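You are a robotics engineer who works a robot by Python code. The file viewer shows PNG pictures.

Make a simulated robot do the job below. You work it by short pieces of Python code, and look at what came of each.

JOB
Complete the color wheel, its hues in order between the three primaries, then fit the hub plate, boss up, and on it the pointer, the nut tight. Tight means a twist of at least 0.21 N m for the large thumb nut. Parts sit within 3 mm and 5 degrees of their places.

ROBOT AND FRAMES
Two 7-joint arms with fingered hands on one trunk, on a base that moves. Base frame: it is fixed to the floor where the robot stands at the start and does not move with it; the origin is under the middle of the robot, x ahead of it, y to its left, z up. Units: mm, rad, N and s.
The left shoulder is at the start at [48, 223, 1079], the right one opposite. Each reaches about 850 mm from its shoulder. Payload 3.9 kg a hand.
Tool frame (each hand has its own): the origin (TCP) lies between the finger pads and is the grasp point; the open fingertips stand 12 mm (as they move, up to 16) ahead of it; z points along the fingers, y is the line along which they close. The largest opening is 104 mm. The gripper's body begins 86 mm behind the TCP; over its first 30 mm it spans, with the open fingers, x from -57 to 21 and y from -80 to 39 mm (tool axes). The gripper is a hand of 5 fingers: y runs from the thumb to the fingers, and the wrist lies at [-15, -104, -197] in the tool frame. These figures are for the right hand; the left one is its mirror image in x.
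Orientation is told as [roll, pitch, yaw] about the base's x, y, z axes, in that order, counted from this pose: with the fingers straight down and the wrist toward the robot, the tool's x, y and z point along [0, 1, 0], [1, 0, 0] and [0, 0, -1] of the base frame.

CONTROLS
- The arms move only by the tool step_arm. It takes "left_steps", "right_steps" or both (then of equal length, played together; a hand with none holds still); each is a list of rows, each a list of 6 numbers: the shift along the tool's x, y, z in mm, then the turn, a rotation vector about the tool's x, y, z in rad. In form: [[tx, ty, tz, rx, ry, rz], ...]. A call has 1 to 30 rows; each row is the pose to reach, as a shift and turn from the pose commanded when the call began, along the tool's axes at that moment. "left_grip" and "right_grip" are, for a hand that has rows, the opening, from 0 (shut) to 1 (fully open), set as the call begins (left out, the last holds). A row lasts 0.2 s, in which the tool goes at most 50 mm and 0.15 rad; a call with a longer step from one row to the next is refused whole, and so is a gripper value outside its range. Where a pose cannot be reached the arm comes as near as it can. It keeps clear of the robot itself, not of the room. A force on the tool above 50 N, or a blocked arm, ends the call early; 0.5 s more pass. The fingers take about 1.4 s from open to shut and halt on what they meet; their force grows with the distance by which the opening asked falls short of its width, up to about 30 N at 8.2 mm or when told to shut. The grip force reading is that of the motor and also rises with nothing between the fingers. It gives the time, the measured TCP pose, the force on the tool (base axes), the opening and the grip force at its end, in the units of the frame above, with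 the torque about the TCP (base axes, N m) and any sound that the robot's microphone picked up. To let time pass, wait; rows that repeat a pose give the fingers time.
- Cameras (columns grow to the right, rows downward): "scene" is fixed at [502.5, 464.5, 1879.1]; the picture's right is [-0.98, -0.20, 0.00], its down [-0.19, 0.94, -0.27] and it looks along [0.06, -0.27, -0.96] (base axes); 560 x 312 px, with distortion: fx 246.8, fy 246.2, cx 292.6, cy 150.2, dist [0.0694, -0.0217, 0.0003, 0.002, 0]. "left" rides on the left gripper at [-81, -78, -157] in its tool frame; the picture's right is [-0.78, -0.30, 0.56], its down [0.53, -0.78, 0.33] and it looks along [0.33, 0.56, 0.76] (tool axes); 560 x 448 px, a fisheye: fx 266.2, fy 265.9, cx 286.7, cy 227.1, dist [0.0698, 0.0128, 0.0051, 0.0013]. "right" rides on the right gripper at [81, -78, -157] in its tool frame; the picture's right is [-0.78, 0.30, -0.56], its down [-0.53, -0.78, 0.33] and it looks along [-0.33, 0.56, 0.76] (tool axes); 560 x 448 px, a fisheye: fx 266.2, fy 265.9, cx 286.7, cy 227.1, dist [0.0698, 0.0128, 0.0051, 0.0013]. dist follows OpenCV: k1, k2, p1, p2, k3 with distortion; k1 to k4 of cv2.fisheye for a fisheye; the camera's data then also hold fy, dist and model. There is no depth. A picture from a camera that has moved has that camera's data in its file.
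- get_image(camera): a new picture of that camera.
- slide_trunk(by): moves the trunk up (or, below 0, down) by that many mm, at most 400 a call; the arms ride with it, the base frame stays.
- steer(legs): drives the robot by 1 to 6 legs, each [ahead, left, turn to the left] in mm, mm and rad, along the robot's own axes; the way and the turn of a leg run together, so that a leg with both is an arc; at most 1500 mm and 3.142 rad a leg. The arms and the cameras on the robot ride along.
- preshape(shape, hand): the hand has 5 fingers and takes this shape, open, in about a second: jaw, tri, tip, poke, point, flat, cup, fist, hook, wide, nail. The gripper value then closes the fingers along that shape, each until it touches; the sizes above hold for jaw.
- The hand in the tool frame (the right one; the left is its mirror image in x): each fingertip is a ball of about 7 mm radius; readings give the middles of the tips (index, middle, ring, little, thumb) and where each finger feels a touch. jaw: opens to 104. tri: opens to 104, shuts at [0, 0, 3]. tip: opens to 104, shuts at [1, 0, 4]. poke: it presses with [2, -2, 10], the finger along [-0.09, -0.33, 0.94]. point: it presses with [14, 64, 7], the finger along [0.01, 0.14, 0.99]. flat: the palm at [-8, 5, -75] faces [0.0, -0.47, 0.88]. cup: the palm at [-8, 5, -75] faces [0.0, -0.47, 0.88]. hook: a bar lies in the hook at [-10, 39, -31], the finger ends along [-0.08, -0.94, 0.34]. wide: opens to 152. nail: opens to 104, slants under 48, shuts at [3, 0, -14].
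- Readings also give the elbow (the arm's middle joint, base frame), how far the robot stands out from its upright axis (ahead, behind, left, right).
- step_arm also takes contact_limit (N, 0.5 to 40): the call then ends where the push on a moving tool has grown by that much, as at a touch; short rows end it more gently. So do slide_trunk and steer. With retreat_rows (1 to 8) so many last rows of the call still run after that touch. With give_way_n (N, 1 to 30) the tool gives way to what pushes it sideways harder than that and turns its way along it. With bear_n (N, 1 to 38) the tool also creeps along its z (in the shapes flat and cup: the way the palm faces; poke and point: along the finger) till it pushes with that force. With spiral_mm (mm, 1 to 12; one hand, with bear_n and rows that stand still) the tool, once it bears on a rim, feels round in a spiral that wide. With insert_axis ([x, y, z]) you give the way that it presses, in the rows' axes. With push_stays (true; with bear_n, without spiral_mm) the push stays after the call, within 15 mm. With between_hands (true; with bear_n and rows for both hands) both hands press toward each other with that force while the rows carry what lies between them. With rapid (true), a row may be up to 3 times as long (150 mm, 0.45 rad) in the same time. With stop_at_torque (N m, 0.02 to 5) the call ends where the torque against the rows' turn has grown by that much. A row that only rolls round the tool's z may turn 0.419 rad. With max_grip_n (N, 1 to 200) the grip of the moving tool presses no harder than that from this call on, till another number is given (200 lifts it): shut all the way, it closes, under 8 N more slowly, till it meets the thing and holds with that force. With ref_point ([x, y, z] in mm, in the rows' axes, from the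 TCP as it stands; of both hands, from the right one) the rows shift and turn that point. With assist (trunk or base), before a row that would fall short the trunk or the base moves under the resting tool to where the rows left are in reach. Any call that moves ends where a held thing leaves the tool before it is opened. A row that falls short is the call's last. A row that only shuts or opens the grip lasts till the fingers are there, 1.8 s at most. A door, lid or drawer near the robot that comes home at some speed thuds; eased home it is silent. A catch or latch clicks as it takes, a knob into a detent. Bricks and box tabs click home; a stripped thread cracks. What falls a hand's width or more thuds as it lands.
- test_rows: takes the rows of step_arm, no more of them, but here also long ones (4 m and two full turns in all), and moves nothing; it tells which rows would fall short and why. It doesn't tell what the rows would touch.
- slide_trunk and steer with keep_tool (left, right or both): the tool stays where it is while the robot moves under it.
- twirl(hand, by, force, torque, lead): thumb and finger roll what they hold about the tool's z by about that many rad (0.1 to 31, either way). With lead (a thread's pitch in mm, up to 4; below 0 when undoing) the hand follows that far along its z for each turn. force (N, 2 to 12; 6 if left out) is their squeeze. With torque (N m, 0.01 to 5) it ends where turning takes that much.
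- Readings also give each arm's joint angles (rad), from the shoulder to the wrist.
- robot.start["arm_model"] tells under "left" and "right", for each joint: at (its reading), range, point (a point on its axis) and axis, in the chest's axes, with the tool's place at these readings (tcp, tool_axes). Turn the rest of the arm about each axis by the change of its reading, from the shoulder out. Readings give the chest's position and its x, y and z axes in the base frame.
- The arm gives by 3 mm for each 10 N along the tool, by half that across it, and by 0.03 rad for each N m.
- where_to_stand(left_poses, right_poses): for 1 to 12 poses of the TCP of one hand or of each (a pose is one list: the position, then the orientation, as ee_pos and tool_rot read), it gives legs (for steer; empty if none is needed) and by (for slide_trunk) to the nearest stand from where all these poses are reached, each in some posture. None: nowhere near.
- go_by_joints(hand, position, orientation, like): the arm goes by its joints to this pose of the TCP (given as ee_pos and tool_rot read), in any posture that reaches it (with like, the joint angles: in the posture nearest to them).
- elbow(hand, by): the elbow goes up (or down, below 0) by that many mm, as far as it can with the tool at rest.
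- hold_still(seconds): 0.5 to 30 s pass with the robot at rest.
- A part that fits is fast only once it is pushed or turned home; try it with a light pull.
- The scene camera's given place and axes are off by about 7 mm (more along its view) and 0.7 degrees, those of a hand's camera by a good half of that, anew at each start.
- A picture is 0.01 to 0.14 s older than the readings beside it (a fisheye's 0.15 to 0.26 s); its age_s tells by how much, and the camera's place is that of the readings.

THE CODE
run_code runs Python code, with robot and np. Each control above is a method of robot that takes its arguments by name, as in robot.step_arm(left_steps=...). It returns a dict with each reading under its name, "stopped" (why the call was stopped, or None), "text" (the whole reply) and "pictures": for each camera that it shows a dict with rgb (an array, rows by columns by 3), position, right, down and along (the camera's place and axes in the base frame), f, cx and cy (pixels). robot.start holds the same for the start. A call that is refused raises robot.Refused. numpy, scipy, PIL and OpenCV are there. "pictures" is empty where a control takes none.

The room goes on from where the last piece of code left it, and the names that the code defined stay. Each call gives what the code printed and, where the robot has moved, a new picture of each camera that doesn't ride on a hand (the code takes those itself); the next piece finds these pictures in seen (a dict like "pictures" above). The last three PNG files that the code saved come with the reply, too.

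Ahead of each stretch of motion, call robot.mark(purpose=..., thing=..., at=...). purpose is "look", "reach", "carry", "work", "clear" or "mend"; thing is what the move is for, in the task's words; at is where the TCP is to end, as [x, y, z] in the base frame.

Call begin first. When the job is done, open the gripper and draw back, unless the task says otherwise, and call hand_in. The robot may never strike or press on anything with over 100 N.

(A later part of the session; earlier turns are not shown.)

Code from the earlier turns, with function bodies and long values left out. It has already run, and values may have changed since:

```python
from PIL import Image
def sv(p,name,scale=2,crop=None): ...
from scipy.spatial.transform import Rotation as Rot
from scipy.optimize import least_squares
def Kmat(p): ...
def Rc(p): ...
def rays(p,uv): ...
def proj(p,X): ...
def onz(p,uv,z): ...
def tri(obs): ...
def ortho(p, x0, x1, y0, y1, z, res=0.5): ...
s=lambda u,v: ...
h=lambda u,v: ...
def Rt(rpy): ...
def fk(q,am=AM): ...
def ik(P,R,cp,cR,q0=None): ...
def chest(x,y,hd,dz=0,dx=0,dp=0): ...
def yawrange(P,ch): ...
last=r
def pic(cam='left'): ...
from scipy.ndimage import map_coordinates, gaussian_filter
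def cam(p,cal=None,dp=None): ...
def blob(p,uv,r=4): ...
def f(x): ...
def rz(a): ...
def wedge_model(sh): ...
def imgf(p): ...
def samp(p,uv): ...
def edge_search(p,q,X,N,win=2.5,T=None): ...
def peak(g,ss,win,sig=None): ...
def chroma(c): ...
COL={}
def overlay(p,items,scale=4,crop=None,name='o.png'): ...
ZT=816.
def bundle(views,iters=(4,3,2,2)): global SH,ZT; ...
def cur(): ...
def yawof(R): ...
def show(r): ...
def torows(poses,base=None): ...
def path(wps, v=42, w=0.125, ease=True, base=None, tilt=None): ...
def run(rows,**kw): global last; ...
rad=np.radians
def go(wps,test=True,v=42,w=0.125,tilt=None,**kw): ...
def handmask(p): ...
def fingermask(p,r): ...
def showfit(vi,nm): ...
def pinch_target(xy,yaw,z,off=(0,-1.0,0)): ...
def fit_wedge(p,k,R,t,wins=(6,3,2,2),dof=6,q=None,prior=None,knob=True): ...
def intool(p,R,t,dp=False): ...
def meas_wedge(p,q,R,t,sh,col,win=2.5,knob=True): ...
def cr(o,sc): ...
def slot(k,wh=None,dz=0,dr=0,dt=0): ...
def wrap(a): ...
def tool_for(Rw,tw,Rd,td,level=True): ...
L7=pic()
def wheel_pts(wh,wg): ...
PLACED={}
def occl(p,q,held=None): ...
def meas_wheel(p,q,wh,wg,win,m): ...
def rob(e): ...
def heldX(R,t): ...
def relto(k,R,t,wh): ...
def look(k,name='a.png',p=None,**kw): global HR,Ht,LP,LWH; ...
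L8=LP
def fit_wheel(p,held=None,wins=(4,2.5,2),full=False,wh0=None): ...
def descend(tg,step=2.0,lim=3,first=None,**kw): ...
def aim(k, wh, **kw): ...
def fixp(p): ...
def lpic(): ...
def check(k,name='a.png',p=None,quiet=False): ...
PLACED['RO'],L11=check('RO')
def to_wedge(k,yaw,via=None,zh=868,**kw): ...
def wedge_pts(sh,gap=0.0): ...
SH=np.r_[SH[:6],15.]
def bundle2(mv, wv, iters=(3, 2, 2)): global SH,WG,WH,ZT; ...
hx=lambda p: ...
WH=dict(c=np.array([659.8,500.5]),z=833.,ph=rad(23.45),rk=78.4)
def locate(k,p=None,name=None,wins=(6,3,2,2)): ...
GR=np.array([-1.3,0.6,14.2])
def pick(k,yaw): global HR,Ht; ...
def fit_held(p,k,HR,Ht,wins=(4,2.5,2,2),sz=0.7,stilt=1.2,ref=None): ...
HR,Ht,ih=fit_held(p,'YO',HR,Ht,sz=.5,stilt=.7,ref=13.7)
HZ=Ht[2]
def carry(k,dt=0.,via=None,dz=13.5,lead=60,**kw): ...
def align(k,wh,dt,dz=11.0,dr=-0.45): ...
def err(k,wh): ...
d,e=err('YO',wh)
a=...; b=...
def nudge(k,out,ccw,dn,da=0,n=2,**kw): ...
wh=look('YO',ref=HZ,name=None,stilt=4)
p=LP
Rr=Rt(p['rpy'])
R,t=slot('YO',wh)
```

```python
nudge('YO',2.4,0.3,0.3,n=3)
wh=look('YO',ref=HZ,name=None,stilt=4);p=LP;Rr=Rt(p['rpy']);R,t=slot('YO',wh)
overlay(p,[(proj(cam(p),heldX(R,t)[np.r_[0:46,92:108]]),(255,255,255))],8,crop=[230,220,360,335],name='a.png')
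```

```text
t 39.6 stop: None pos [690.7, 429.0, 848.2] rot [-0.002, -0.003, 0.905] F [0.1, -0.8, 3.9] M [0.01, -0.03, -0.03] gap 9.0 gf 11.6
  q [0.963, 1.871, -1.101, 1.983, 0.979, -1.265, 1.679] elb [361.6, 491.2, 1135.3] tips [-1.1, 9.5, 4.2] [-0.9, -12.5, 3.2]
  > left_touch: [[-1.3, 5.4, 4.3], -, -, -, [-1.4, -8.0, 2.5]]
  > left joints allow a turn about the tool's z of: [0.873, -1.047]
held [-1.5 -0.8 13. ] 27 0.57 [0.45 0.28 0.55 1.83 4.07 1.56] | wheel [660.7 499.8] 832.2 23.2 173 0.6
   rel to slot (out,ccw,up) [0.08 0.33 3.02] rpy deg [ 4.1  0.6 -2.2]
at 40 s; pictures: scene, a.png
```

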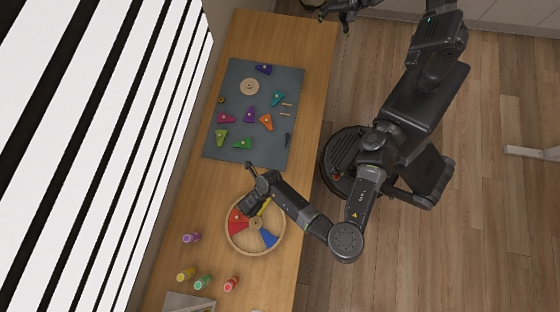

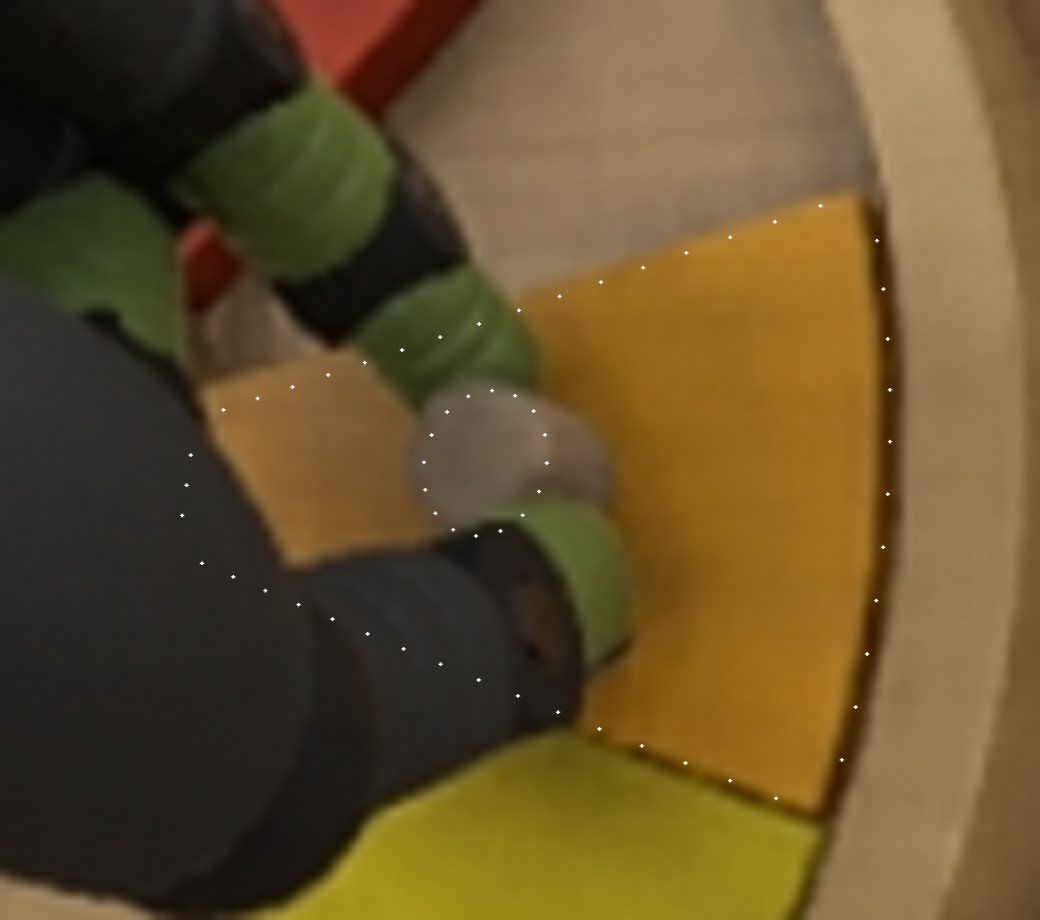

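```python
p0,Rb=cur();Rs,_=slot('YO')
run(torows([(p0+Rs@[0.6,0.2,1.6],Rb),(p0+Rs@[1.3,0.3,1.8],Rb),(p0+Rs@[1.3,0.3,0.3],Rb),(p0+Rs@[1.3,0.3,-1.2],Rb)]))
def peek(k,crop=[230,220,360,335],**kw):
    wh=look(k,ref=HZ,name=None,stilt=4);p=LP;R,t=slot(k,wh)
    overlay(p,[(proj(cam(p),heldX(R,t)[np.r_[0:46,92:108]]),(255,255,255))],8,crop=crop,name='a.png');return wh
wh=peek('YO')
```

```text
t 40.7 stop: None pos [692.4, 428.7, 846.0] rot [-0.002, -0.001, 0.905] F [-1.4, 1.4, 1.2] M [0.01, 0.02, 0.0] gap 9.0 gf 11.9
  q [0.96, 1.864, -1.101, 1.981, 0.974, -1.265, 1.684] elb [361.0, 491.2, 1133.4] tips [-1.1, 9.5, 4.2] [0.0, -13.5, 3.1]
  > left_touch: [[-0.1, 5.6, 4.3], -, -, -, [-1.8, -8.4, 3.1]]
  > left joints allow a turn about the tool's z of: [0.873, -1.047]
held [-2.1 -0.7 12.7] 30 0.5 [0.36 0.24 0.6  1.58 3.32 1.29] | wheel [661.6 501. ] 831.2 23.09 172 0.57
   rel to slot (out,ccw,up) [2.13 0.54 2.1 ] rpy deg [ 1.2  1.  -0.3]
at 41 s; pictures: scene, a.png
```

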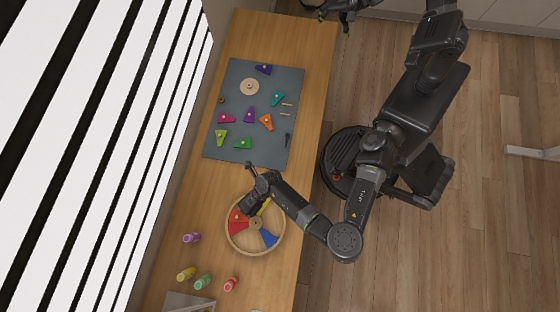

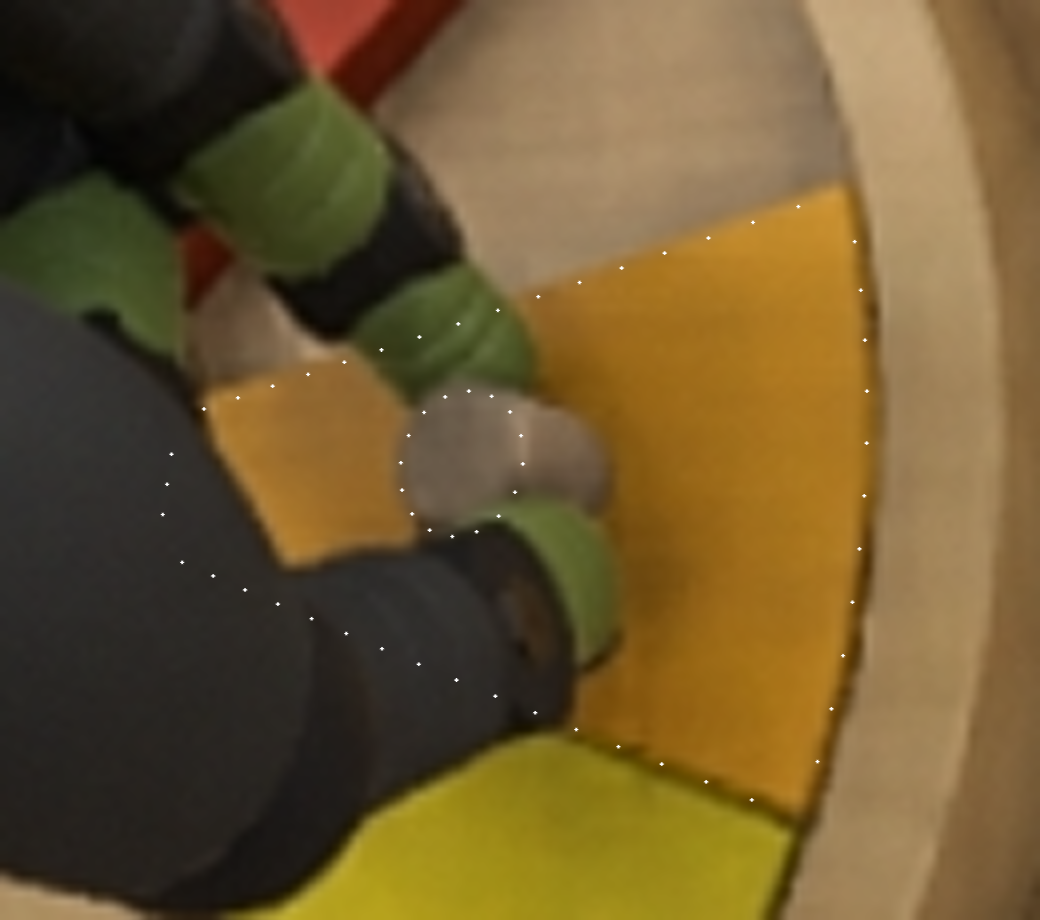

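```python
Z0=833.3
def rescale(wh,p):
    c=cam(p)['position'];dzc=0.35*(p['raw'][0][2]-p['position'][2]);z=Z0-dzc;s_=(c[2]-z)/(c[2]-wh['z'])
    return dict(wh,c=c[:2]+(wh['c']-c[:2])*s_,z=z,rk=wh['rk']*s_,zfit=wh['z'])
def look(k,name='a.png',p=None,**kw):
    global HR,Ht,LP,LWH
    p=lpic() if p is None else p;LP=p;kw.setdefault('sz',0.35)
    HR,Ht,ih=fit_held(p,k,HR,Ht,**kw);Rr=Rt(p['rpy']);R,t=Rr@HR,p['tcp']+Rr@Ht
    wh,_,iw=fit_wheel(p,heldX(R,t));wh=rescale(wh,p);LWH=wh
    d,e=relto(k,R,t,wh)
    print('held',Ht.round(1),ih['n'],ih['rms'],'| wheel',wh['c'].round(1),round(wh['zfit'],1),np.degrees(wh['ph']).round(2),iw['n'],iw['rms'])
    print('   rel to slot (out,ccw,up)',d.round(2),'rpy deg',e.round(1))
    if name: overlay(p,[(iw['m'],(255,255,255)),(iw['u'],(0,0,255)),(ih['m'],(255,255,255)),(ih['u'],(0,255,0))],4,crop=[200,170,460,400],name=name)
    return wh
wh=look('YO',ref=HZ,name=None)
nudge('YO',-1.0,-1.6,0.0,n=1)
wh=peek('YO')
if abs(err('YO',wh)[0][2])<1.5:
    robot.mark(purpose='clear',thing='yellow-orange wedge',at=[691,429,880])
    run([[0]*6],left_grip=0.29)
    PLACED['YO'],L13=check('YO',name='b.png')
```

```text
held [-2.1 -0.6 13. ] 27 0.43 | wheel [662.3 498.5] 831.2 23.09 172 0.56
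   rel to slot (out,ccw,up) [ 0.75  1.   -0.45] rpy deg [ 0.9  0.5 -0.3]
t 41.1 stop: None pos [691.9, 428.0, 846.1] rot [-0.002, -0.003, 0.905] F [0.7, 3.3, 0.6] M [0.08, -0.01, -0.03] gap 9.1 gf 11.6
  q [0.96, 1.868, -1.103, 1.986, 0.972, -1.265, 1.689] elb [360.9, 493.2, 1135.1] tips [-1.0, 11.2, 4.5] [0.2, -12.6, 3.6]
  > left_touch: [[-0.6, 7.4, 4.3], -, -, -, [-1.4, -6.7, 3.0]]
  > left joints allow a turn about the tool's z of: [0.873, -1.047]
held [-1.9 -0.4 13.1] 28 0.32 | wheel [661.5 499. ] 832.8 23.16 171 0.59
   rel to slot (out,ccw,up) [ 1.14  0.82 -0.8 ] rpy deg [ 1.4 -0.2 -0.3]
t 42.7 stop: None pos [689.9, 427.3, 845.5] rot [-0.002, -0.001, 0.905] F [-0.7, -0.7, 0.4] M [-0.03, -0.01, 0.04] gap 33.1 gf 0.1
  q [0.96, 1.868, -1.105, 1.988, 0.972, -1.264, 1.691] elb [360.9, 493.2, 1135.1] tips [0.4, 23.3, 3.9] [-0.1, -22.8, 3.3]
  > left_mean force: [0.0, 1.11, 0.27]
  > left joints allow a turn about the tool's z of: [0.873, -1.047]
YO 6 rel [ 0.85 -1.65  2.42] [-2.2  4.3  2.7] 38 0.59 [0.28 0.63 0.7  2.23 1.71 1.31]
YO 3 rel [ 0.38 -0.51  0.  ] [0.  0.  1.1] 40 0.91 [0.11 0.11 0.49]
wheel [660.2 501. ] 832.8 23.24 [-4.3  3.5] 169 0.59
at 43 s; pictures: scene, a.png, b.png
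```

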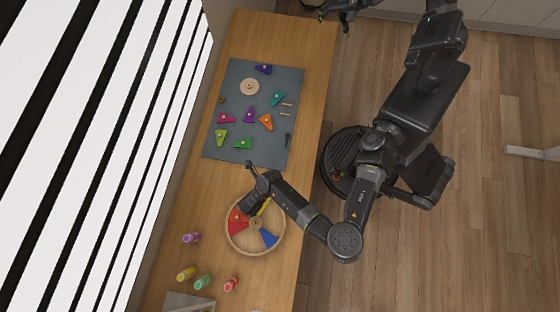

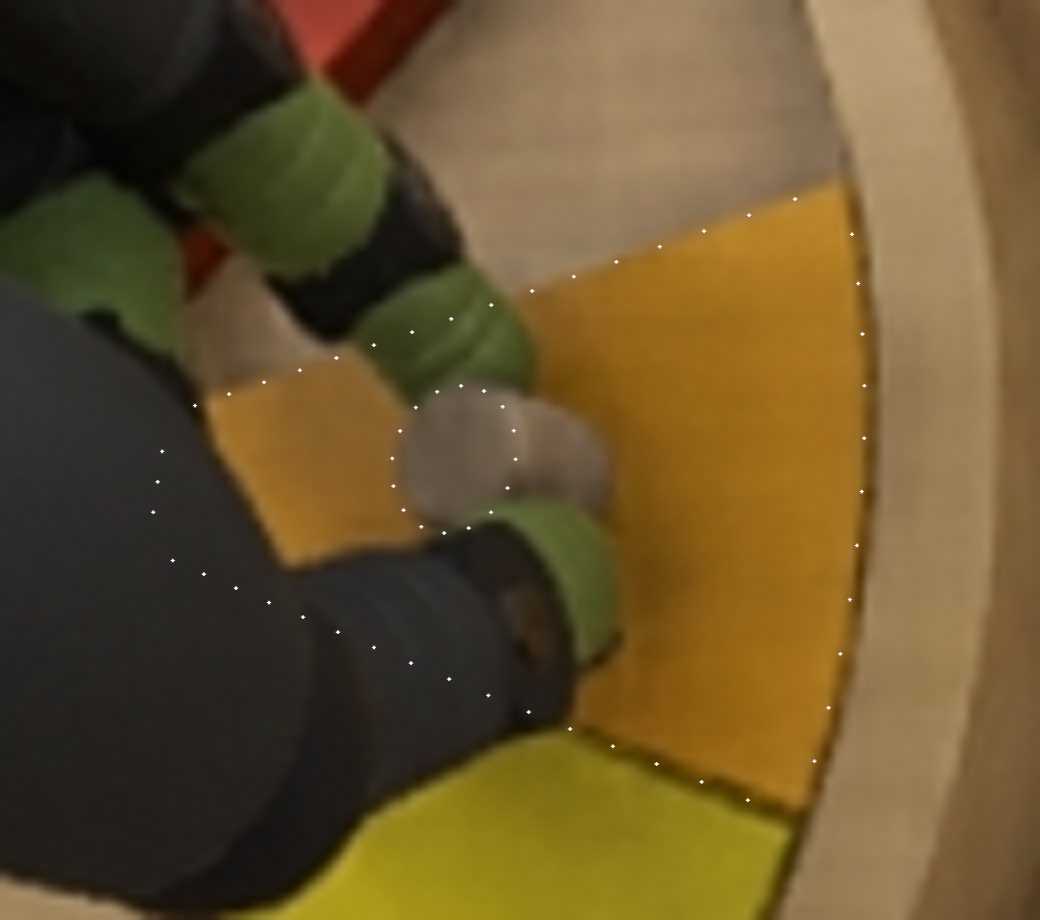

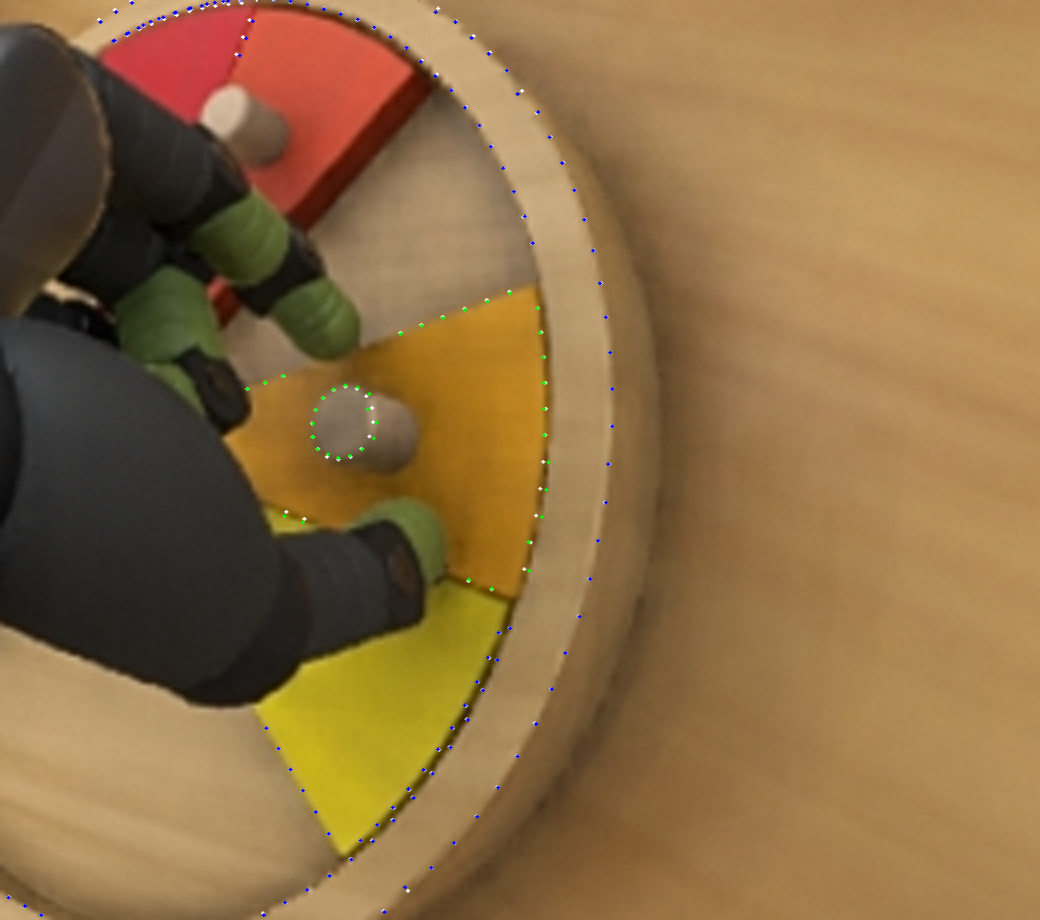

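```python
def pick(k,yaw):
    global HR,Ht,HZ
    ok,Rw,tw=locate(k,name='a.png')
    if not ok: print('LOST');return False
    p0,Rb=cur();t=p0+Rb@tw;t[2]=(t[2]+ZT)/2;tg=t-Rt([0,0,yaw])@GR
    go([[*(tg[:2]),(p0[2]+tg[2])/2,yaw],[*tg,yaw]],v=17,test=False)
    ok,Rw,tw=locate(k,name='a.png')
    if not ok: print('LOST');return False
    d=tw-GR
    if abs(d[0])>2.3 or abs(d[1])>4 or d[2]>2.5 or d[2]<-2.5:
        run([[*d,0,0,0]]);ok,Rw,tw=locate(k,name='a.png');d=tw-GR
        if not ok or abs(d[0])>2.5: print('OFF');return False
    z1=last['left_ee_pos'][2]
    run([[0]*6],left_grip=0.0,max_grip_n=12)
    p=lpic();zr=0.5*tw[2]+0.5*((z1+last['left_ee_pos'][2])/2-ZT)
    HR,Ht,ih=fit_held(p,k,Rw,np.r_[GR[:2],zr],sz=.3,stilt=.7,wins=(6,3,2,2));HZ=zr;print('held',Ht.round(1),HR[:,2].round(3),ih['n'],ih['rms'],'HZ',round(zr,2))
    overlay(p,[(ih['m'],(255,255,255)),(ih['u'],(0,0,255))],4,crop=[200,170,460,400],name='a.png')
    return ih['n']>20 and 8<last['left_finger_gap']<16
GR=np.array([-1.3,0.0,14.0])
WH['c']=np.array([661.,499.6]);WH['z']=832.6
if to_wedge('O',rad(-60)) and pick('O',rad(-60)):
    if carry('O',dt=0.0):
        wh=look('O',ref=HZ,name='b.png')
```

```text
t 47.0 stop: None pos [718.7, 58.0, 865.0] rot [-0.004, 0.008, -1.047] F [0.5, 0.8, 0.8] M [-0.02, 0.04, 0.01] gap 33.1 gf 0.0
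  q [1.096, 1.169, -0.857, 1.892, 1.407, -1.136, -0.01] elb [514.1, 402.0, 1009.9] tips [0.4, 23.3, 3.9] [-0.1, -22.8, 3.3]
  > left joints allow a turn about the tool's z of: [2.967, -2.793]
O at [714.2  55.7 817.1] in tool [-4.9  0.1 47.9] 60 0.27 [0.37 0.13 0.62 0.34]
t 48.9 stop: None pos [715.7, 57.1, 834.2] rot [0.001, -0.007, -1.046] F [-0.5, 0.8, -0.7] M [0.07, 0.03, -0.01] gap 33.1 gf 0.2
  q [1.019, 1.178, -0.876, 1.908, 1.353, -1.044, -0.003] elb [505.2, 406.7, 995.8] tips [0.4, 23.3, 3.9] [-0.1, -22.8, 3.3]
  > left joints allow a turn about the tool's z of: [2.967, -2.793]
O at [714.6  56.8 819.5] in tool [-1.1 -0.4 14.6] 66 0.45 [0.28 0.11 0.43 0.26]
t 50.9 stop: None pos [715.7, 57.1, 834.2] rot [0.001, -0.007, -1.046] F [-0.3, 0.1, 0.3] M [0.0, -0.01, -0.02] gap 11.1 gf 12.4
  q [1.019, 1.178, -0.876, 1.908, 1.353, -1.044, -0.003] elb [505.2, 406.7, 995.8] tips [-1.0, 11.2, 4.4] [-0.8, -12.0, 1.8]
  > left_mean force: [-0.16, -0.2, 0.1]
  > left_touch: [[-0.9, 7.5, 4.2], -, -, -, [0.0, -6.8, 2.6]]
  > left joints allow a turn about the tool's z of: [2.967, -2.793]
held [-0.9  0.5 14.8] [ 0.008 -0.001 -1.   ] 52 0.37 HZ 14.89
[ 7.2378e+02  4.5396e+02  8.6086e+02 -7.4000e-01]
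t 54.7 stop: None pos [724.0, 454.8, 862.2] rot [0.009, 0.003, -0.74] F [1.1, -0.3, 0.5] M [0.02, 0.02, 0.02] gap 11.0 gf 12.3
  q [1.096, 1.834, -1.232, 1.351, 2.327, -0.953, -1.038] elb [364.7, 492.3, 1121.8] tips [-1.0, 11.2, 4.4] [-0.8, -12.0, 1.8]
  > left_touch: [[-0.9, 7.4, 2.9], -, -, -, [0.1, -7.3, 3.0]]
  > left joints allow a turn about the tool's z of: [1.222, -0.698]
held [-0.3  0.1 14.9] 52 0.34 | wheel [660.1 499.4] 832.8 23.18 236 0.78
   rel to slot (out,ccw,up) [-0.6   2.45 14.33] rpy deg [0.1 0.8 1. ]
at 55 s; pictures: scene, a.png, b.png
```

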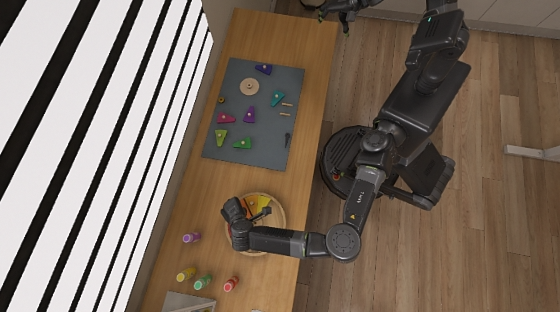

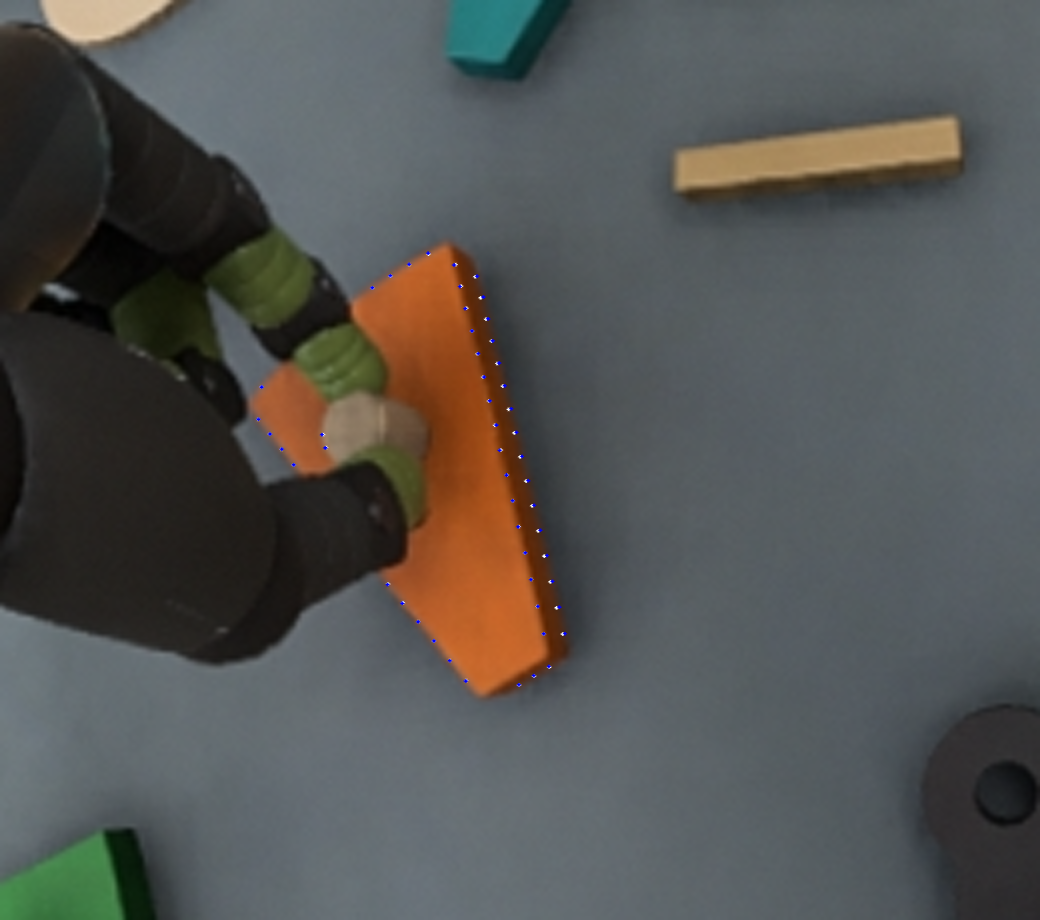

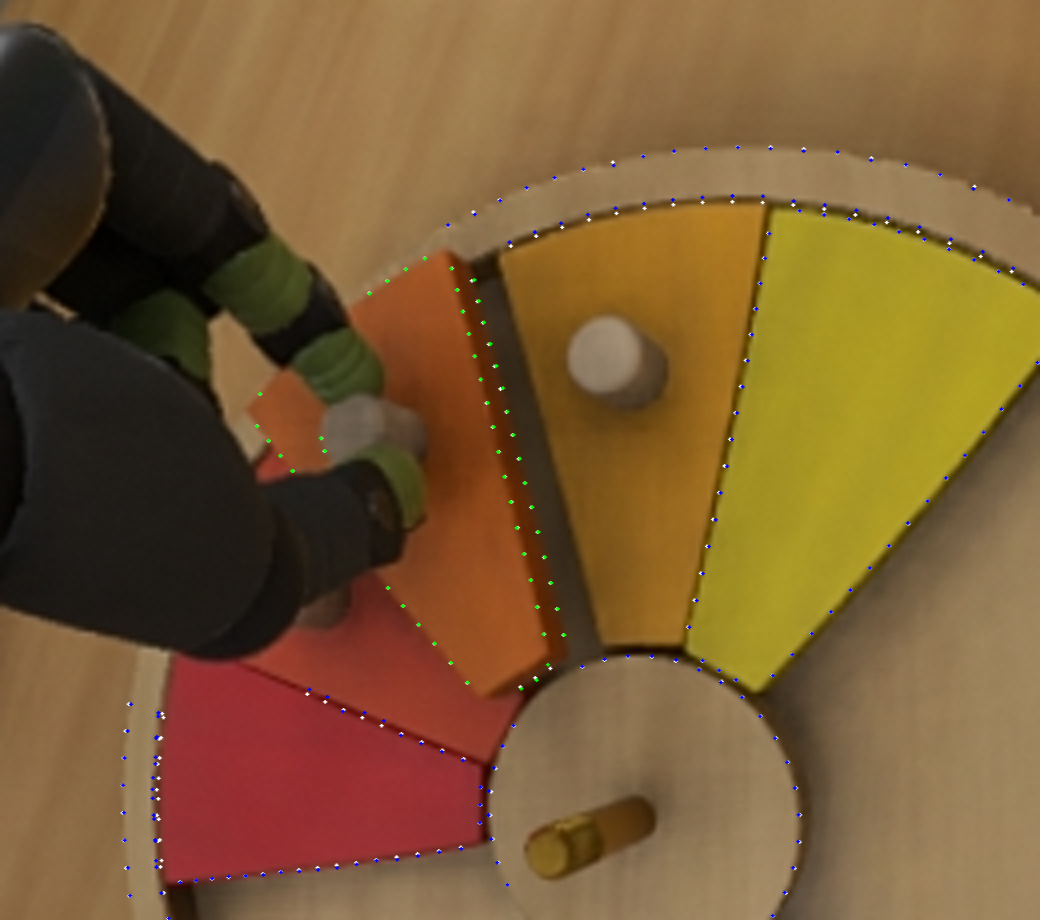

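```python
def meas_top(p,q,X,N,col,win,m):
    u,n,ss,pr=edge_search(p,q,X,N,win);hv=np.array(col,float)-np.mean(col);hv/=np.linalg.norm(hv)
    g=np.maximum(-gaussian_filter(pr@hv,(0,1.2),order=(0,1))*4*1.6,0);off,i,st=peak(g,ss,win,win*.7)
    j=np.arange(len(i));cin=pr[j,np.clip(i-8,0,None)];v=cin-cin.mean(1,keepdims=True);v/=np.linalg.norm(v,axis=1)[:,None]+1e-6
    ok=(st>5)&(np.abs(off)<win)&(u[:,0]>5)&(u[:,0]<554)&(u[:,1]>5)&(u[:,1]<p['rgb'].shape[0]-6)&(v@hv>.95)
    ok&=map_coordinates(m,[u[:,1],u[:,0]],order=0,mode='nearest')==0
    return ok,u+n*off[:,None],n
def meas_wheel(p,q,wh,wg,win,m):
    X,N=wheel_pts(wh,wg);u,n,ss,pr=edge_search(p,q,X,N,win)
    g=np.maximum(-gaussian_filter(pr.mean(2),(0,1.3),order=(0,1))*4*1.7,0)
    off,i,st=peak(g,ss,win,win*.7);U=u+n*off[:,None]
    ok=(st>5)&(np.abs(off)<win)&(u[:,0]>5)&(u[:,0]<554)&(u[:,1]>5)&(u[:,1]<p['rgb'].shape[0]-6)
    ok&=map_coordinates(m,[u[:,1],u[:,0]],order=0,mode='nearest')==0
    j=np.arange(len(i));cin=pr[j,np.clip(i-8,0,None)];v=cin-cin.mean(1,keepdims=True);v/=np.linalg.norm(v,axis=1)[:,None]+1e-6
    c=np.array([165,135,95.]);c-=c.mean();c/=np.linalg.norm(c);ok&=v@c>.95
    ok&=pr.sum(2).min(1)>25
    for a,k in enumerate('RYB'):
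        sl=slice(46*a,46*a+46);ok[sl],U[sl],_=meas_top(p,q,X[sl],N[sl],COL[k],win,m)
    w=np.ones(len(X));w[258:378]=.6
    idx=np.where(ok)[0];return idx,U[idx],n[idx],w[idx]
def placed_fit(p,k,wh,held=None,wins=(3.5,2,2)):
    q=cam(p);m=occl(p,q,held);P,N=wedge_pts(SH);P=P*wh['rk']/WH['rk'];x=PLACED.get(k,np.zeros(3)).copy();x[2]*=100;xp=x.copy()
    def pose(x): R,t=slot(k,wh,dr=x[0],dt=x[1]);return R@rz(x[2]/100),t
    for win in wins:
        R,t=pose(x);ok,U,n=meas_top(p,q,P@R.T+t,N@R.T,COL[k],win,m)
        def f(x): R,t=pose(x);return np.r_[rob(np.sum((proj(q,P[ok]@R.T+t)-U[ok])*n[ok],1)/.4),(x-xp)/[1.5,1.5,2]]
        sol=least_squares(f,x);x=sol.x
    sd=np.sqrt(np.diag(np.linalg.pinv(sol.jac.T@sol.jac)))
    print('  ',k,'out,ccw,deg',x[:2].round(2),np.degrees(x[2]/100).round(2),'n',ok.sum(),'rms',np.sqrt(np.mean(sol.fun**2)).round(2),'sd',sd.round(2))
    return np.r_[x[:2],x[2]/100],U[ok]
def myheld(p): Rr=Rt(p['rpy']);return heldX(Rr@HR,p['tcp']+Rr@Ht)
for p in (L7,L8,L11,L13,LP):
    p.pop('dp',None);a,b,iw=fit_wheel(p,myheld(p) if p is LP else heldX(*slot('RO',dz=15)),full=True);print({k:np.round(v,2) for k,v in a.items()},{k:round(v,2) for k,v in b.items()},iw['rms'])
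wh=look('O',ref=HZ,name='b.png',p=LP)
for k in ('RO','YO'): placed_fit(LP,k,wh,myheld(LP))
```

```text
{'c': array([660.6 , 499.83]), 'z': np.float64(833.73), 'ph': np.float64(0.4), 'rk': np.float64(77.88), 'tl': array([-0.88, -1.15])} {'ri': np.float64(110.21), 'ro': np.float64(121.05), 'rh': np.float64(27.87), 'dzr': np.float64(0.99), 'dzh': np.float64(0.07)} 0.53
{'c': array([660.47, 499.59]), 'z': np.float64(832.24), 'ph': np.float64(0.41), 'rk': np.float64(77.83), 'tl': array([1.79, 3.18])} {'ri': np.float64(110.38), 'ro': np.float64(121.31), 'rh': np.float64(27.82), 'dzr': np.float64(0.11), 'dzh': np.float64(-0.0)} 0.54
{'c': array([661.67, 498.75]), 'z': np.float64(833.7), 'ph': np.float64(0.41), 'rk': np.float64(77.83), 'tl': array([0.24, 0.01])} {'ri': np.float64(110.27), 'ro': np.float64(121.35), 'rh': np.float64(27.84), 'dzr': np.float64(0.09), 'dzh': np.float64(0.11)} 0.56
{'c': array([659.96, 501.07]), 'z': np.float64(832.22), 'ph': np.float64(0.41), 'rk': np.float64(78.34), 'tl': array([-3.56,  1.34])} {'ri': np.float64(111.4), 'ro': np.float64(122.36), 'rh': np.float64(28.09), 'dzr': np.float64(-0.6), 'dzh': np.float64(-1.08)} 0.41
{'c': array([659.9 , 499.12]), 'z': np.float64(833.12), 'ph': np.float64(0.4), 'rk': np.float64(78.08), 'tl': array([3.69, 5.46])} {'ri': np.float64(110.68), 'ro': np.float64(121.34), 'rh': np.float64(27.89), 'dzr': np.float64(0.63), 'dzh': np.float64(0.22)} 0.71
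held [-0.3  0.1 14.9] 52 0.34 | wheel [659.9 499.3] 832.6 23.14 234 0.78
   rel to slot (out,ccw,up) [-0.44  2.72 14.33] rpy deg [0.1 0.8 1.1]
   RO out,ccw,deg [-1.03 -0.6 ] -0.35 n 11 rms 0.29 sd [0.2  0.28 0.94]
   YO out,ccw,deg [ 0.45 -0.24] 0.63 n 45 rms 0.65 sd [0.09 0.08 0.32]
at 55 s; pictures: b.png
```

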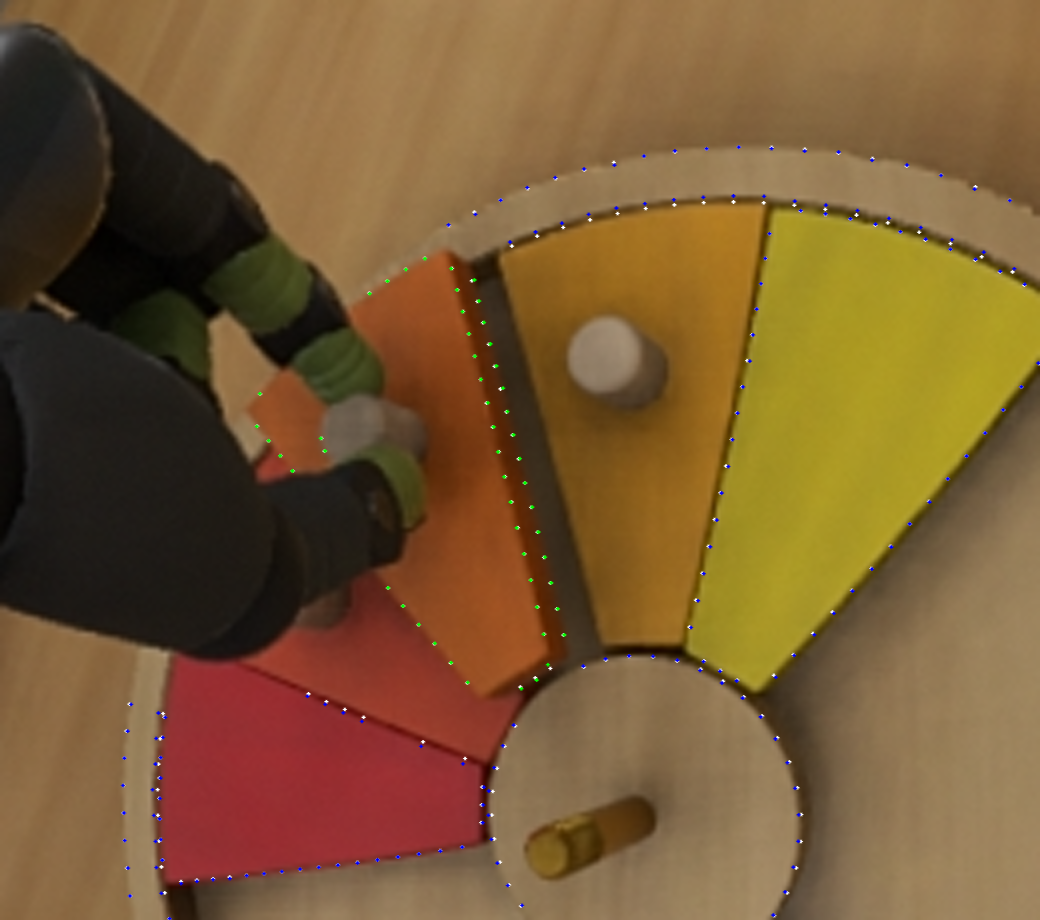

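```python
WH['rk']=77.9;WH['z']=833.2;WG=dict(ri=110.4,ro=121.3,rh=27.85,dzr=0.1,dzh=0.)
for p,hx_,kk in ((L7,heldX(*slot('RO',dz=22)),'RYB'),(L11,heldX(*slot('RO')),['R','Y','B']),(LP,myheld(LP),['R','Y','B','RO','YO'])):
    wh,_,iw=fit_wheel(p,hx_);print(wh,iw['rms'])
    for k in kk: placed_fit(p,k,wh,hx_)
wh=look('O',ref=HZ,name=None,p=LP)
q=cam(LP);Image.fromarray(ortho(q,640,780,380,590,833.2,0.2)).save('c.png')
wh,_,iw=fit_wheel(LP,myheld(LP));overlay(LP,[(iw['m'],(255,255,255)),(iw['u'],(0,0,255))],4,name='b.png')
```

```text
{'c': array([660.52358948, 499.75185952]), 'z': np.float64(834.2081371065174), 'ph': np.float64(0.4048783619356433), 'rk': 77.9, 'tl': array([-2.9133246 ,  0.64122059])} 0.55
   R out,ccw,deg [0.27 0.16] 0.11 n 16 rms 0.25 sd [0.18 0.14 0.52]
   Y out,ccw,deg [-0.21 -0.04] 0.05 n 46 rms 0.29 sd [0.08 0.05 0.22]
   B out,ccw,deg [-0.17 -0.07] -0.09 n 18 rms 0.25 sd [0.14 0.19 0.65]
{'c': array([661.67210912, 498.7807465 ]), 'z': np.float64(833.6490366532021), 'ph': np.float64(0.40559703752838616), 'rk': 77.9, 'tl': array([0.80415016, 0.63337326])} 0.58
   R out,ccw,deg [0.29 0.05] -0.07 n 15 rms 0.23 sd [0.16 0.14 0.51]
   Y out,ccw,deg [-0.04 -0.02] 0.11 n 46 rms 0.35 sd [0.07 0.05 0.21]
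   B out,ccw,deg [-0.14 -0.03] -0.15 n 15 rms 0.35 sd [0.14 0.24 0.76]
{'c': array([659.7970355 , 498.94709042]), 'z': np.float64(833.472764219642), 'ph': np.float64(0.4036675877140275), 'rk': 77.9, 'tl': array([1.45422002, 3.56942492])} 0.73
   R out,ccw,deg [0.09 0.14] 0.15 n 33 rms 0.66 sd [0.13 0.1  0.38]
   Y out,ccw,deg [ 0.04 -0.12] 0.32 n 46 rms 0.51 sd [0.08 0.06 0.24]
   B out,ccw,deg [-0.35  0.06] -0.15 n 12 rms 0.36 sd [0.15 0.34 1.03]
   RO out,ccw,deg [-0.65 -0.44] -0.33 n 11 rms 0.27 sd [0.19 0.28 0.94]
   YO out,ccw,deg [ 0.4 -0.2] 0.81 n 45 rms 0.78 sd [0.1  0.09 0.35]
held [-0.3  0.1 14.9] 52 0.34 | wheel [659.9 499.1] 833.5 23.13 234 0.73
   rel to slot (out,ccw,up) [-0.38  2.88 14.33] rpy deg [0.1 0.8 1.1]
at 55 s; pictures: c.png, b.png
```

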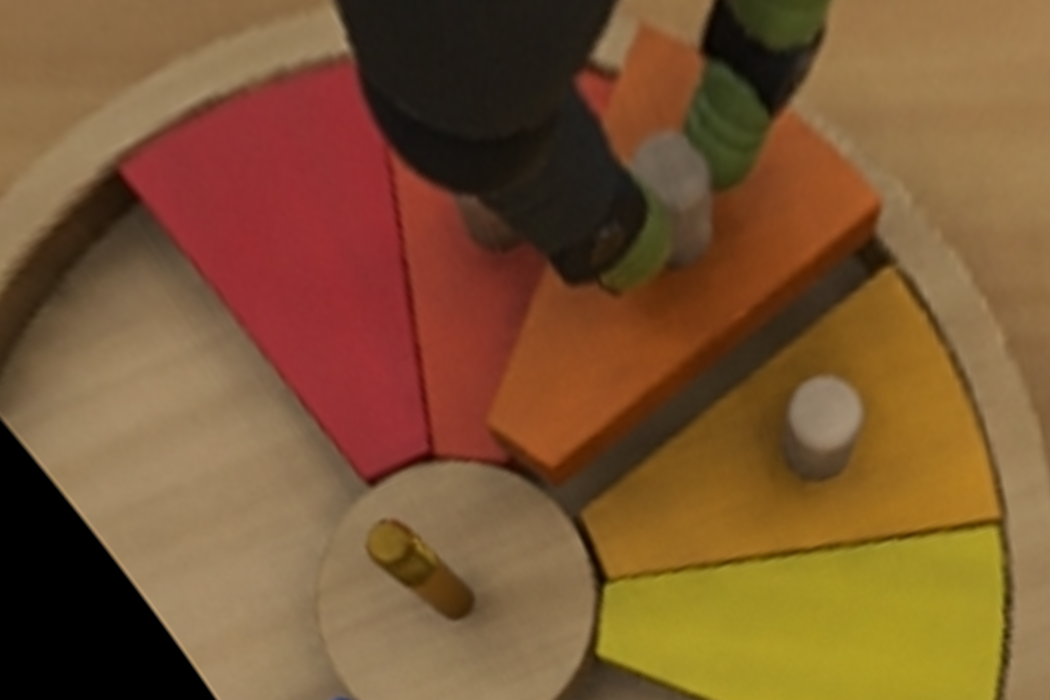

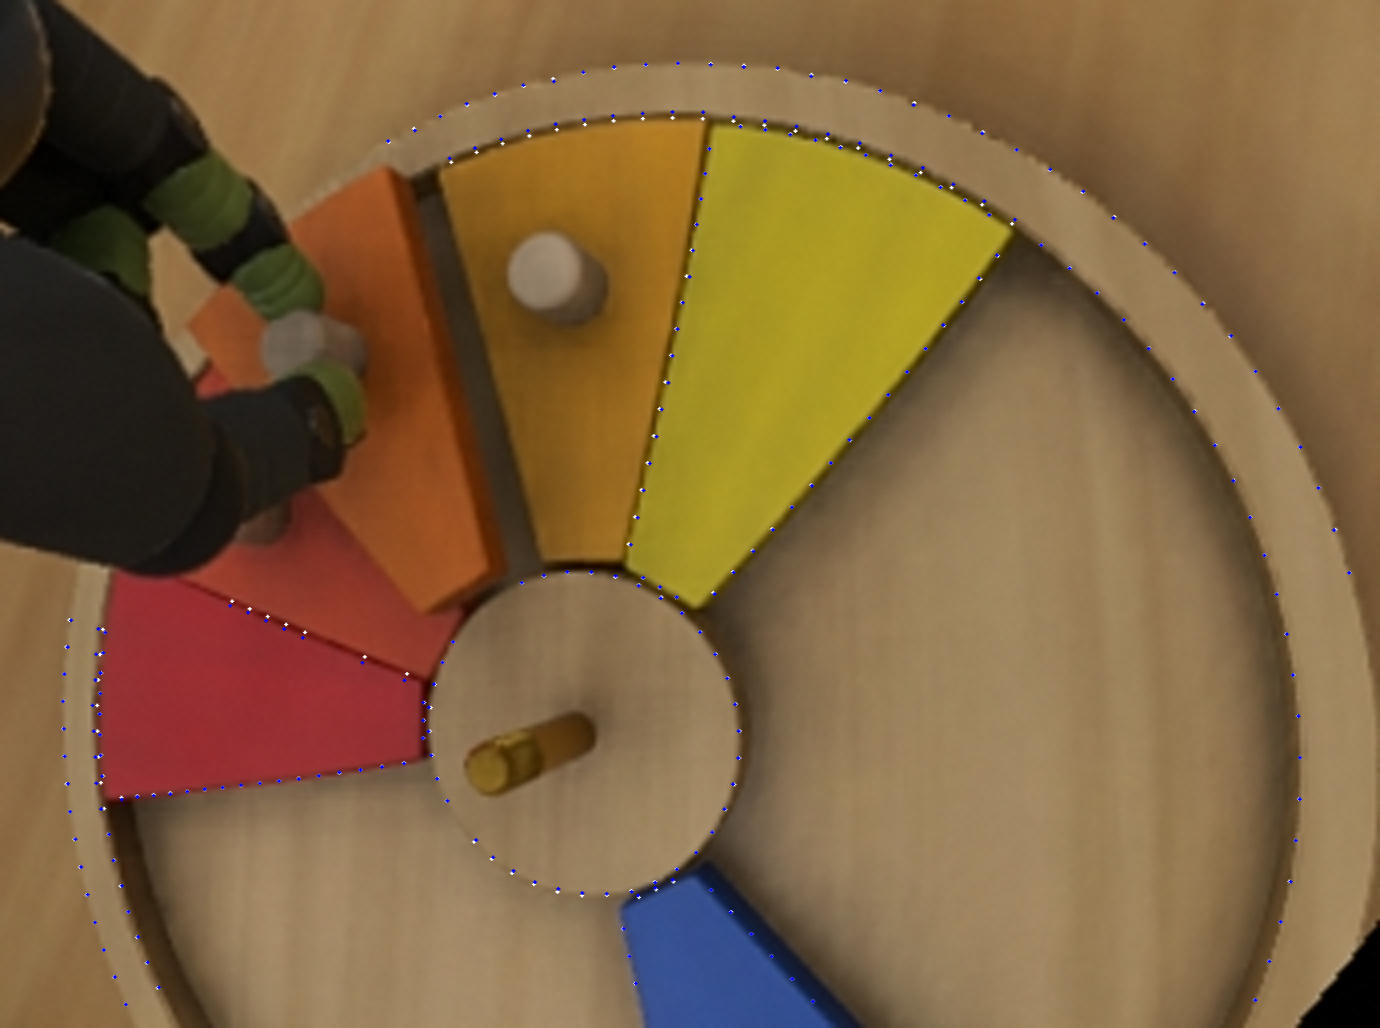

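```python
def insert(k,wh,dt=0.,dr=-0.2,tol=(0.8,0.8),maxit=3):
    for it in range(maxit):
        wh=align(k,wh,dt,dz=10.0,dr=dr);d,e=err(k,wh)
        if abs(d[0]-dr)<tol[0] and abs(d[1]-dt)<tol[1] and abs(e[2])<1.2: break
    else: print('not aligned');return wh
    descend(aim(k,wh,dz=-1.0,dr=dr,dt=dt),lim=4.0)
    return peek(k,crop=[240,215,370,360])
wh=insert('O',wh,dt=-0.1,dr=-0.1)
```

```text
t 55.5 stop: None pos [722.6, 451.5, 858.6] rot [0.007, 0.004, -0.756] F [0.2, -0.2, -0.4] M [-0.01, -0.01, 0.01] gap 11.0 gf 12.3
  q [1.098, 1.833, -1.244, 1.358, 2.335, -0.949, -1.056] elb [364.7, 492.3, 1121.8] tips [-1.0, 11.2, 4.4] [-0.8, -12.0, 1.8]
  > left_touch: [[-1.6, 7.3, 4.0], -, -, -, [0.0, -6.7, 3.5]]
  > left joints allow a turn about the tool's z of: [1.222, -0.698]
held [-0.2  0.3 14.9] 53 0.28 | wheel [659.3 498.4] 832.2 23.18 233 0.74
   rel to slot (out,ccw,up) [ 1.25  0.28 10.76] rpy deg [0.1 1.  0.2]
t 56.2 stop: None pos [720.7, 451.8, 857.6] rot [0.007, 0.003, -0.756] F [-0.1, -0.3, -0.3] M [-0.02, -0.03, 0.02] gap 11.0 gf 11.9
  q [1.1, 1.841, -1.253, 1.37, 2.34, -0.942, -1.059] elb [358.6, 495.5, 1122.6] tips [-1.0, 11.2, 4.4] [-0.8, -12.0, 1.8]
  > left_touch: [[-1.7, 7.7, 3.8], -, -, -, [0.3, -7.6, 3.4]]
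  > left joints allow a turn about the tool's z of: [1.222, -0.698]
held [-0.2  0.3 15. ] 38 0.41 | wheel [659.6 499.2] 832.9 23.19 236 0.75
   rel to slot (out,ccw,up) [-0.17 -1.44  9.14] rpy deg [-0.1  0.8  0.4]
t 57.0 stop: None pos [722.2, 452.2, 858.0] rot [0.005, 0.002, -0.764] F [0.1, 0.0, 0.4] M [0.0, -0.02, 0.03] gap 11.0 gf 12.4
  q [1.101, 1.836, -1.251, 1.36, 2.342, -0.953, -1.07] elb [360.8, 494.3, 1121.4] tips [-1.0, 11.2, 4.4] [-0.8, -12.0, 1.8]
  > left_touch: [[-0.3, 6.6, 4.0], -, -, -, [0.3, -6.8, 2.6]]
  > left joints allow a turn about the tool's z of: [1.222, -0.698]
held [-0.2  0.2 15. ] 46 0.37 | wheel [661.1 499.3] 834.2 23.22 236 0.75
   rel to slot (out,ccw,up) [-1.14 -1.25  9.78] rpy deg [-0.1  0.5 -0.5]
not aligned
at 57 s; pictures: scene, a.png
```

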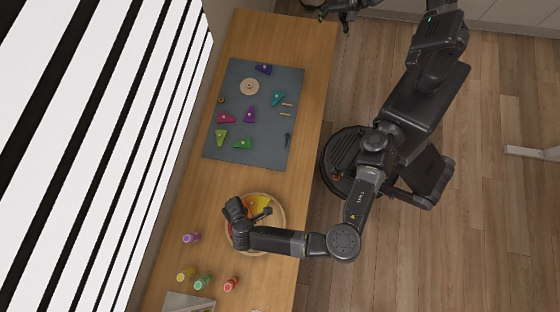

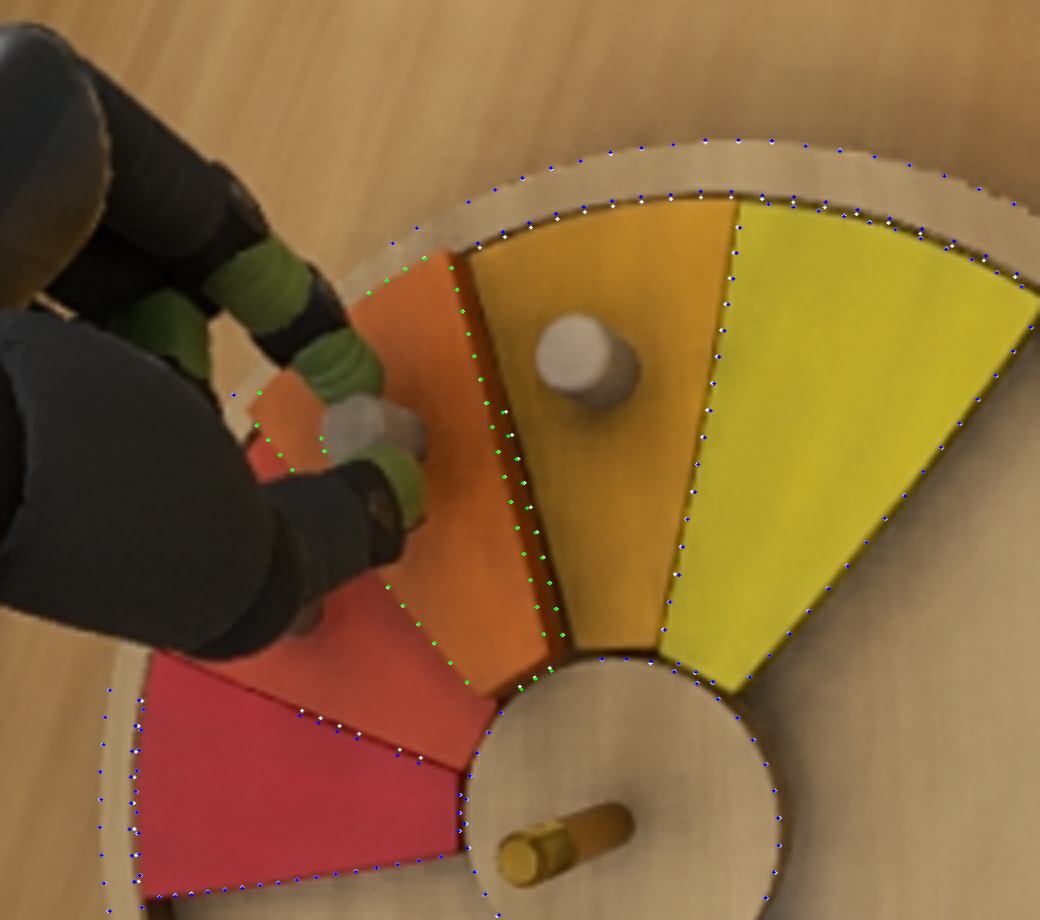

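```python
def pose_for(k,wh,out,ccw,dz,pitch=0.,roll=0.,yaw=0.):
    Rs,ts=slot(k,wh,dz=dz-SH[3],dr=out,dt=ccw);Rd=Rs@Rot.from_euler('xyz',[roll,pitch,yaw],degrees=True).as_matrix()
    t=ts+Rd[:,2]*SH[3];R=Rd@HR.T;return t-R@Ht,R
def tipfirst(k,wh,dt=0.,first=True):
    seq=[(2.3,dt,13.5,-5)]*(1 if first else 0)+[(2.3,dt,11,-5),(2.3,dt,8.5,-5),(2.0,dt,6.2,-5),(0,dt,6,-5),(-2.0,dt,5.6,-4.8),(-2.0,dt,3.5,-3),(-1.6,dt,1.4,-1.2),(-1.0,dt,-0.8,0)]
    if first: seq=[(1.0,dt,12.5,-2.5)]+seq
    return run(torows([pose_for(k,wh,*a) for a in seq]),contact_limit=9)
robot.mark(purpose='carry',thing='orange wedge',at=[722,453,848])
tipfirst('O',wh,dt=-0.1)
wh=peek('O',crop=[240,215,370,360])
```

```text
t 59.7 stop: None pos [721.3, 453.1, 847.9] rot [0.013, -0.006, -0.759] F [0.6, 0.0, 1.3] M [0.01, -0.01, -0.04] gap 11.0 gf 11.7
  q [1.108, 1.833, -1.292, 1.36, 2.37, -0.916, -1.1] elb [362.7, 494.7, 1118.3] tips [-1.0, 11.2, 4.4] [-0.8, -12.0, 1.8]
  > left_touch: [[-1.0, 7.1, 4.4], -, -, -, [0.3, -7.7, 2.9]]
  > left joints allow a turn about the tool's z of: [1.396, -0.698]
held [-0.4  1.2 15. ] 37 0.58 | wheel [659.9 498.7] 833.5 23.18 227 0.77
   rel to slot (out,ccw,up) [-0.51 -0.09 -0.49] rpy deg [0.  2.  1.7]
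at 60 s; pictures: scene, a.png
```

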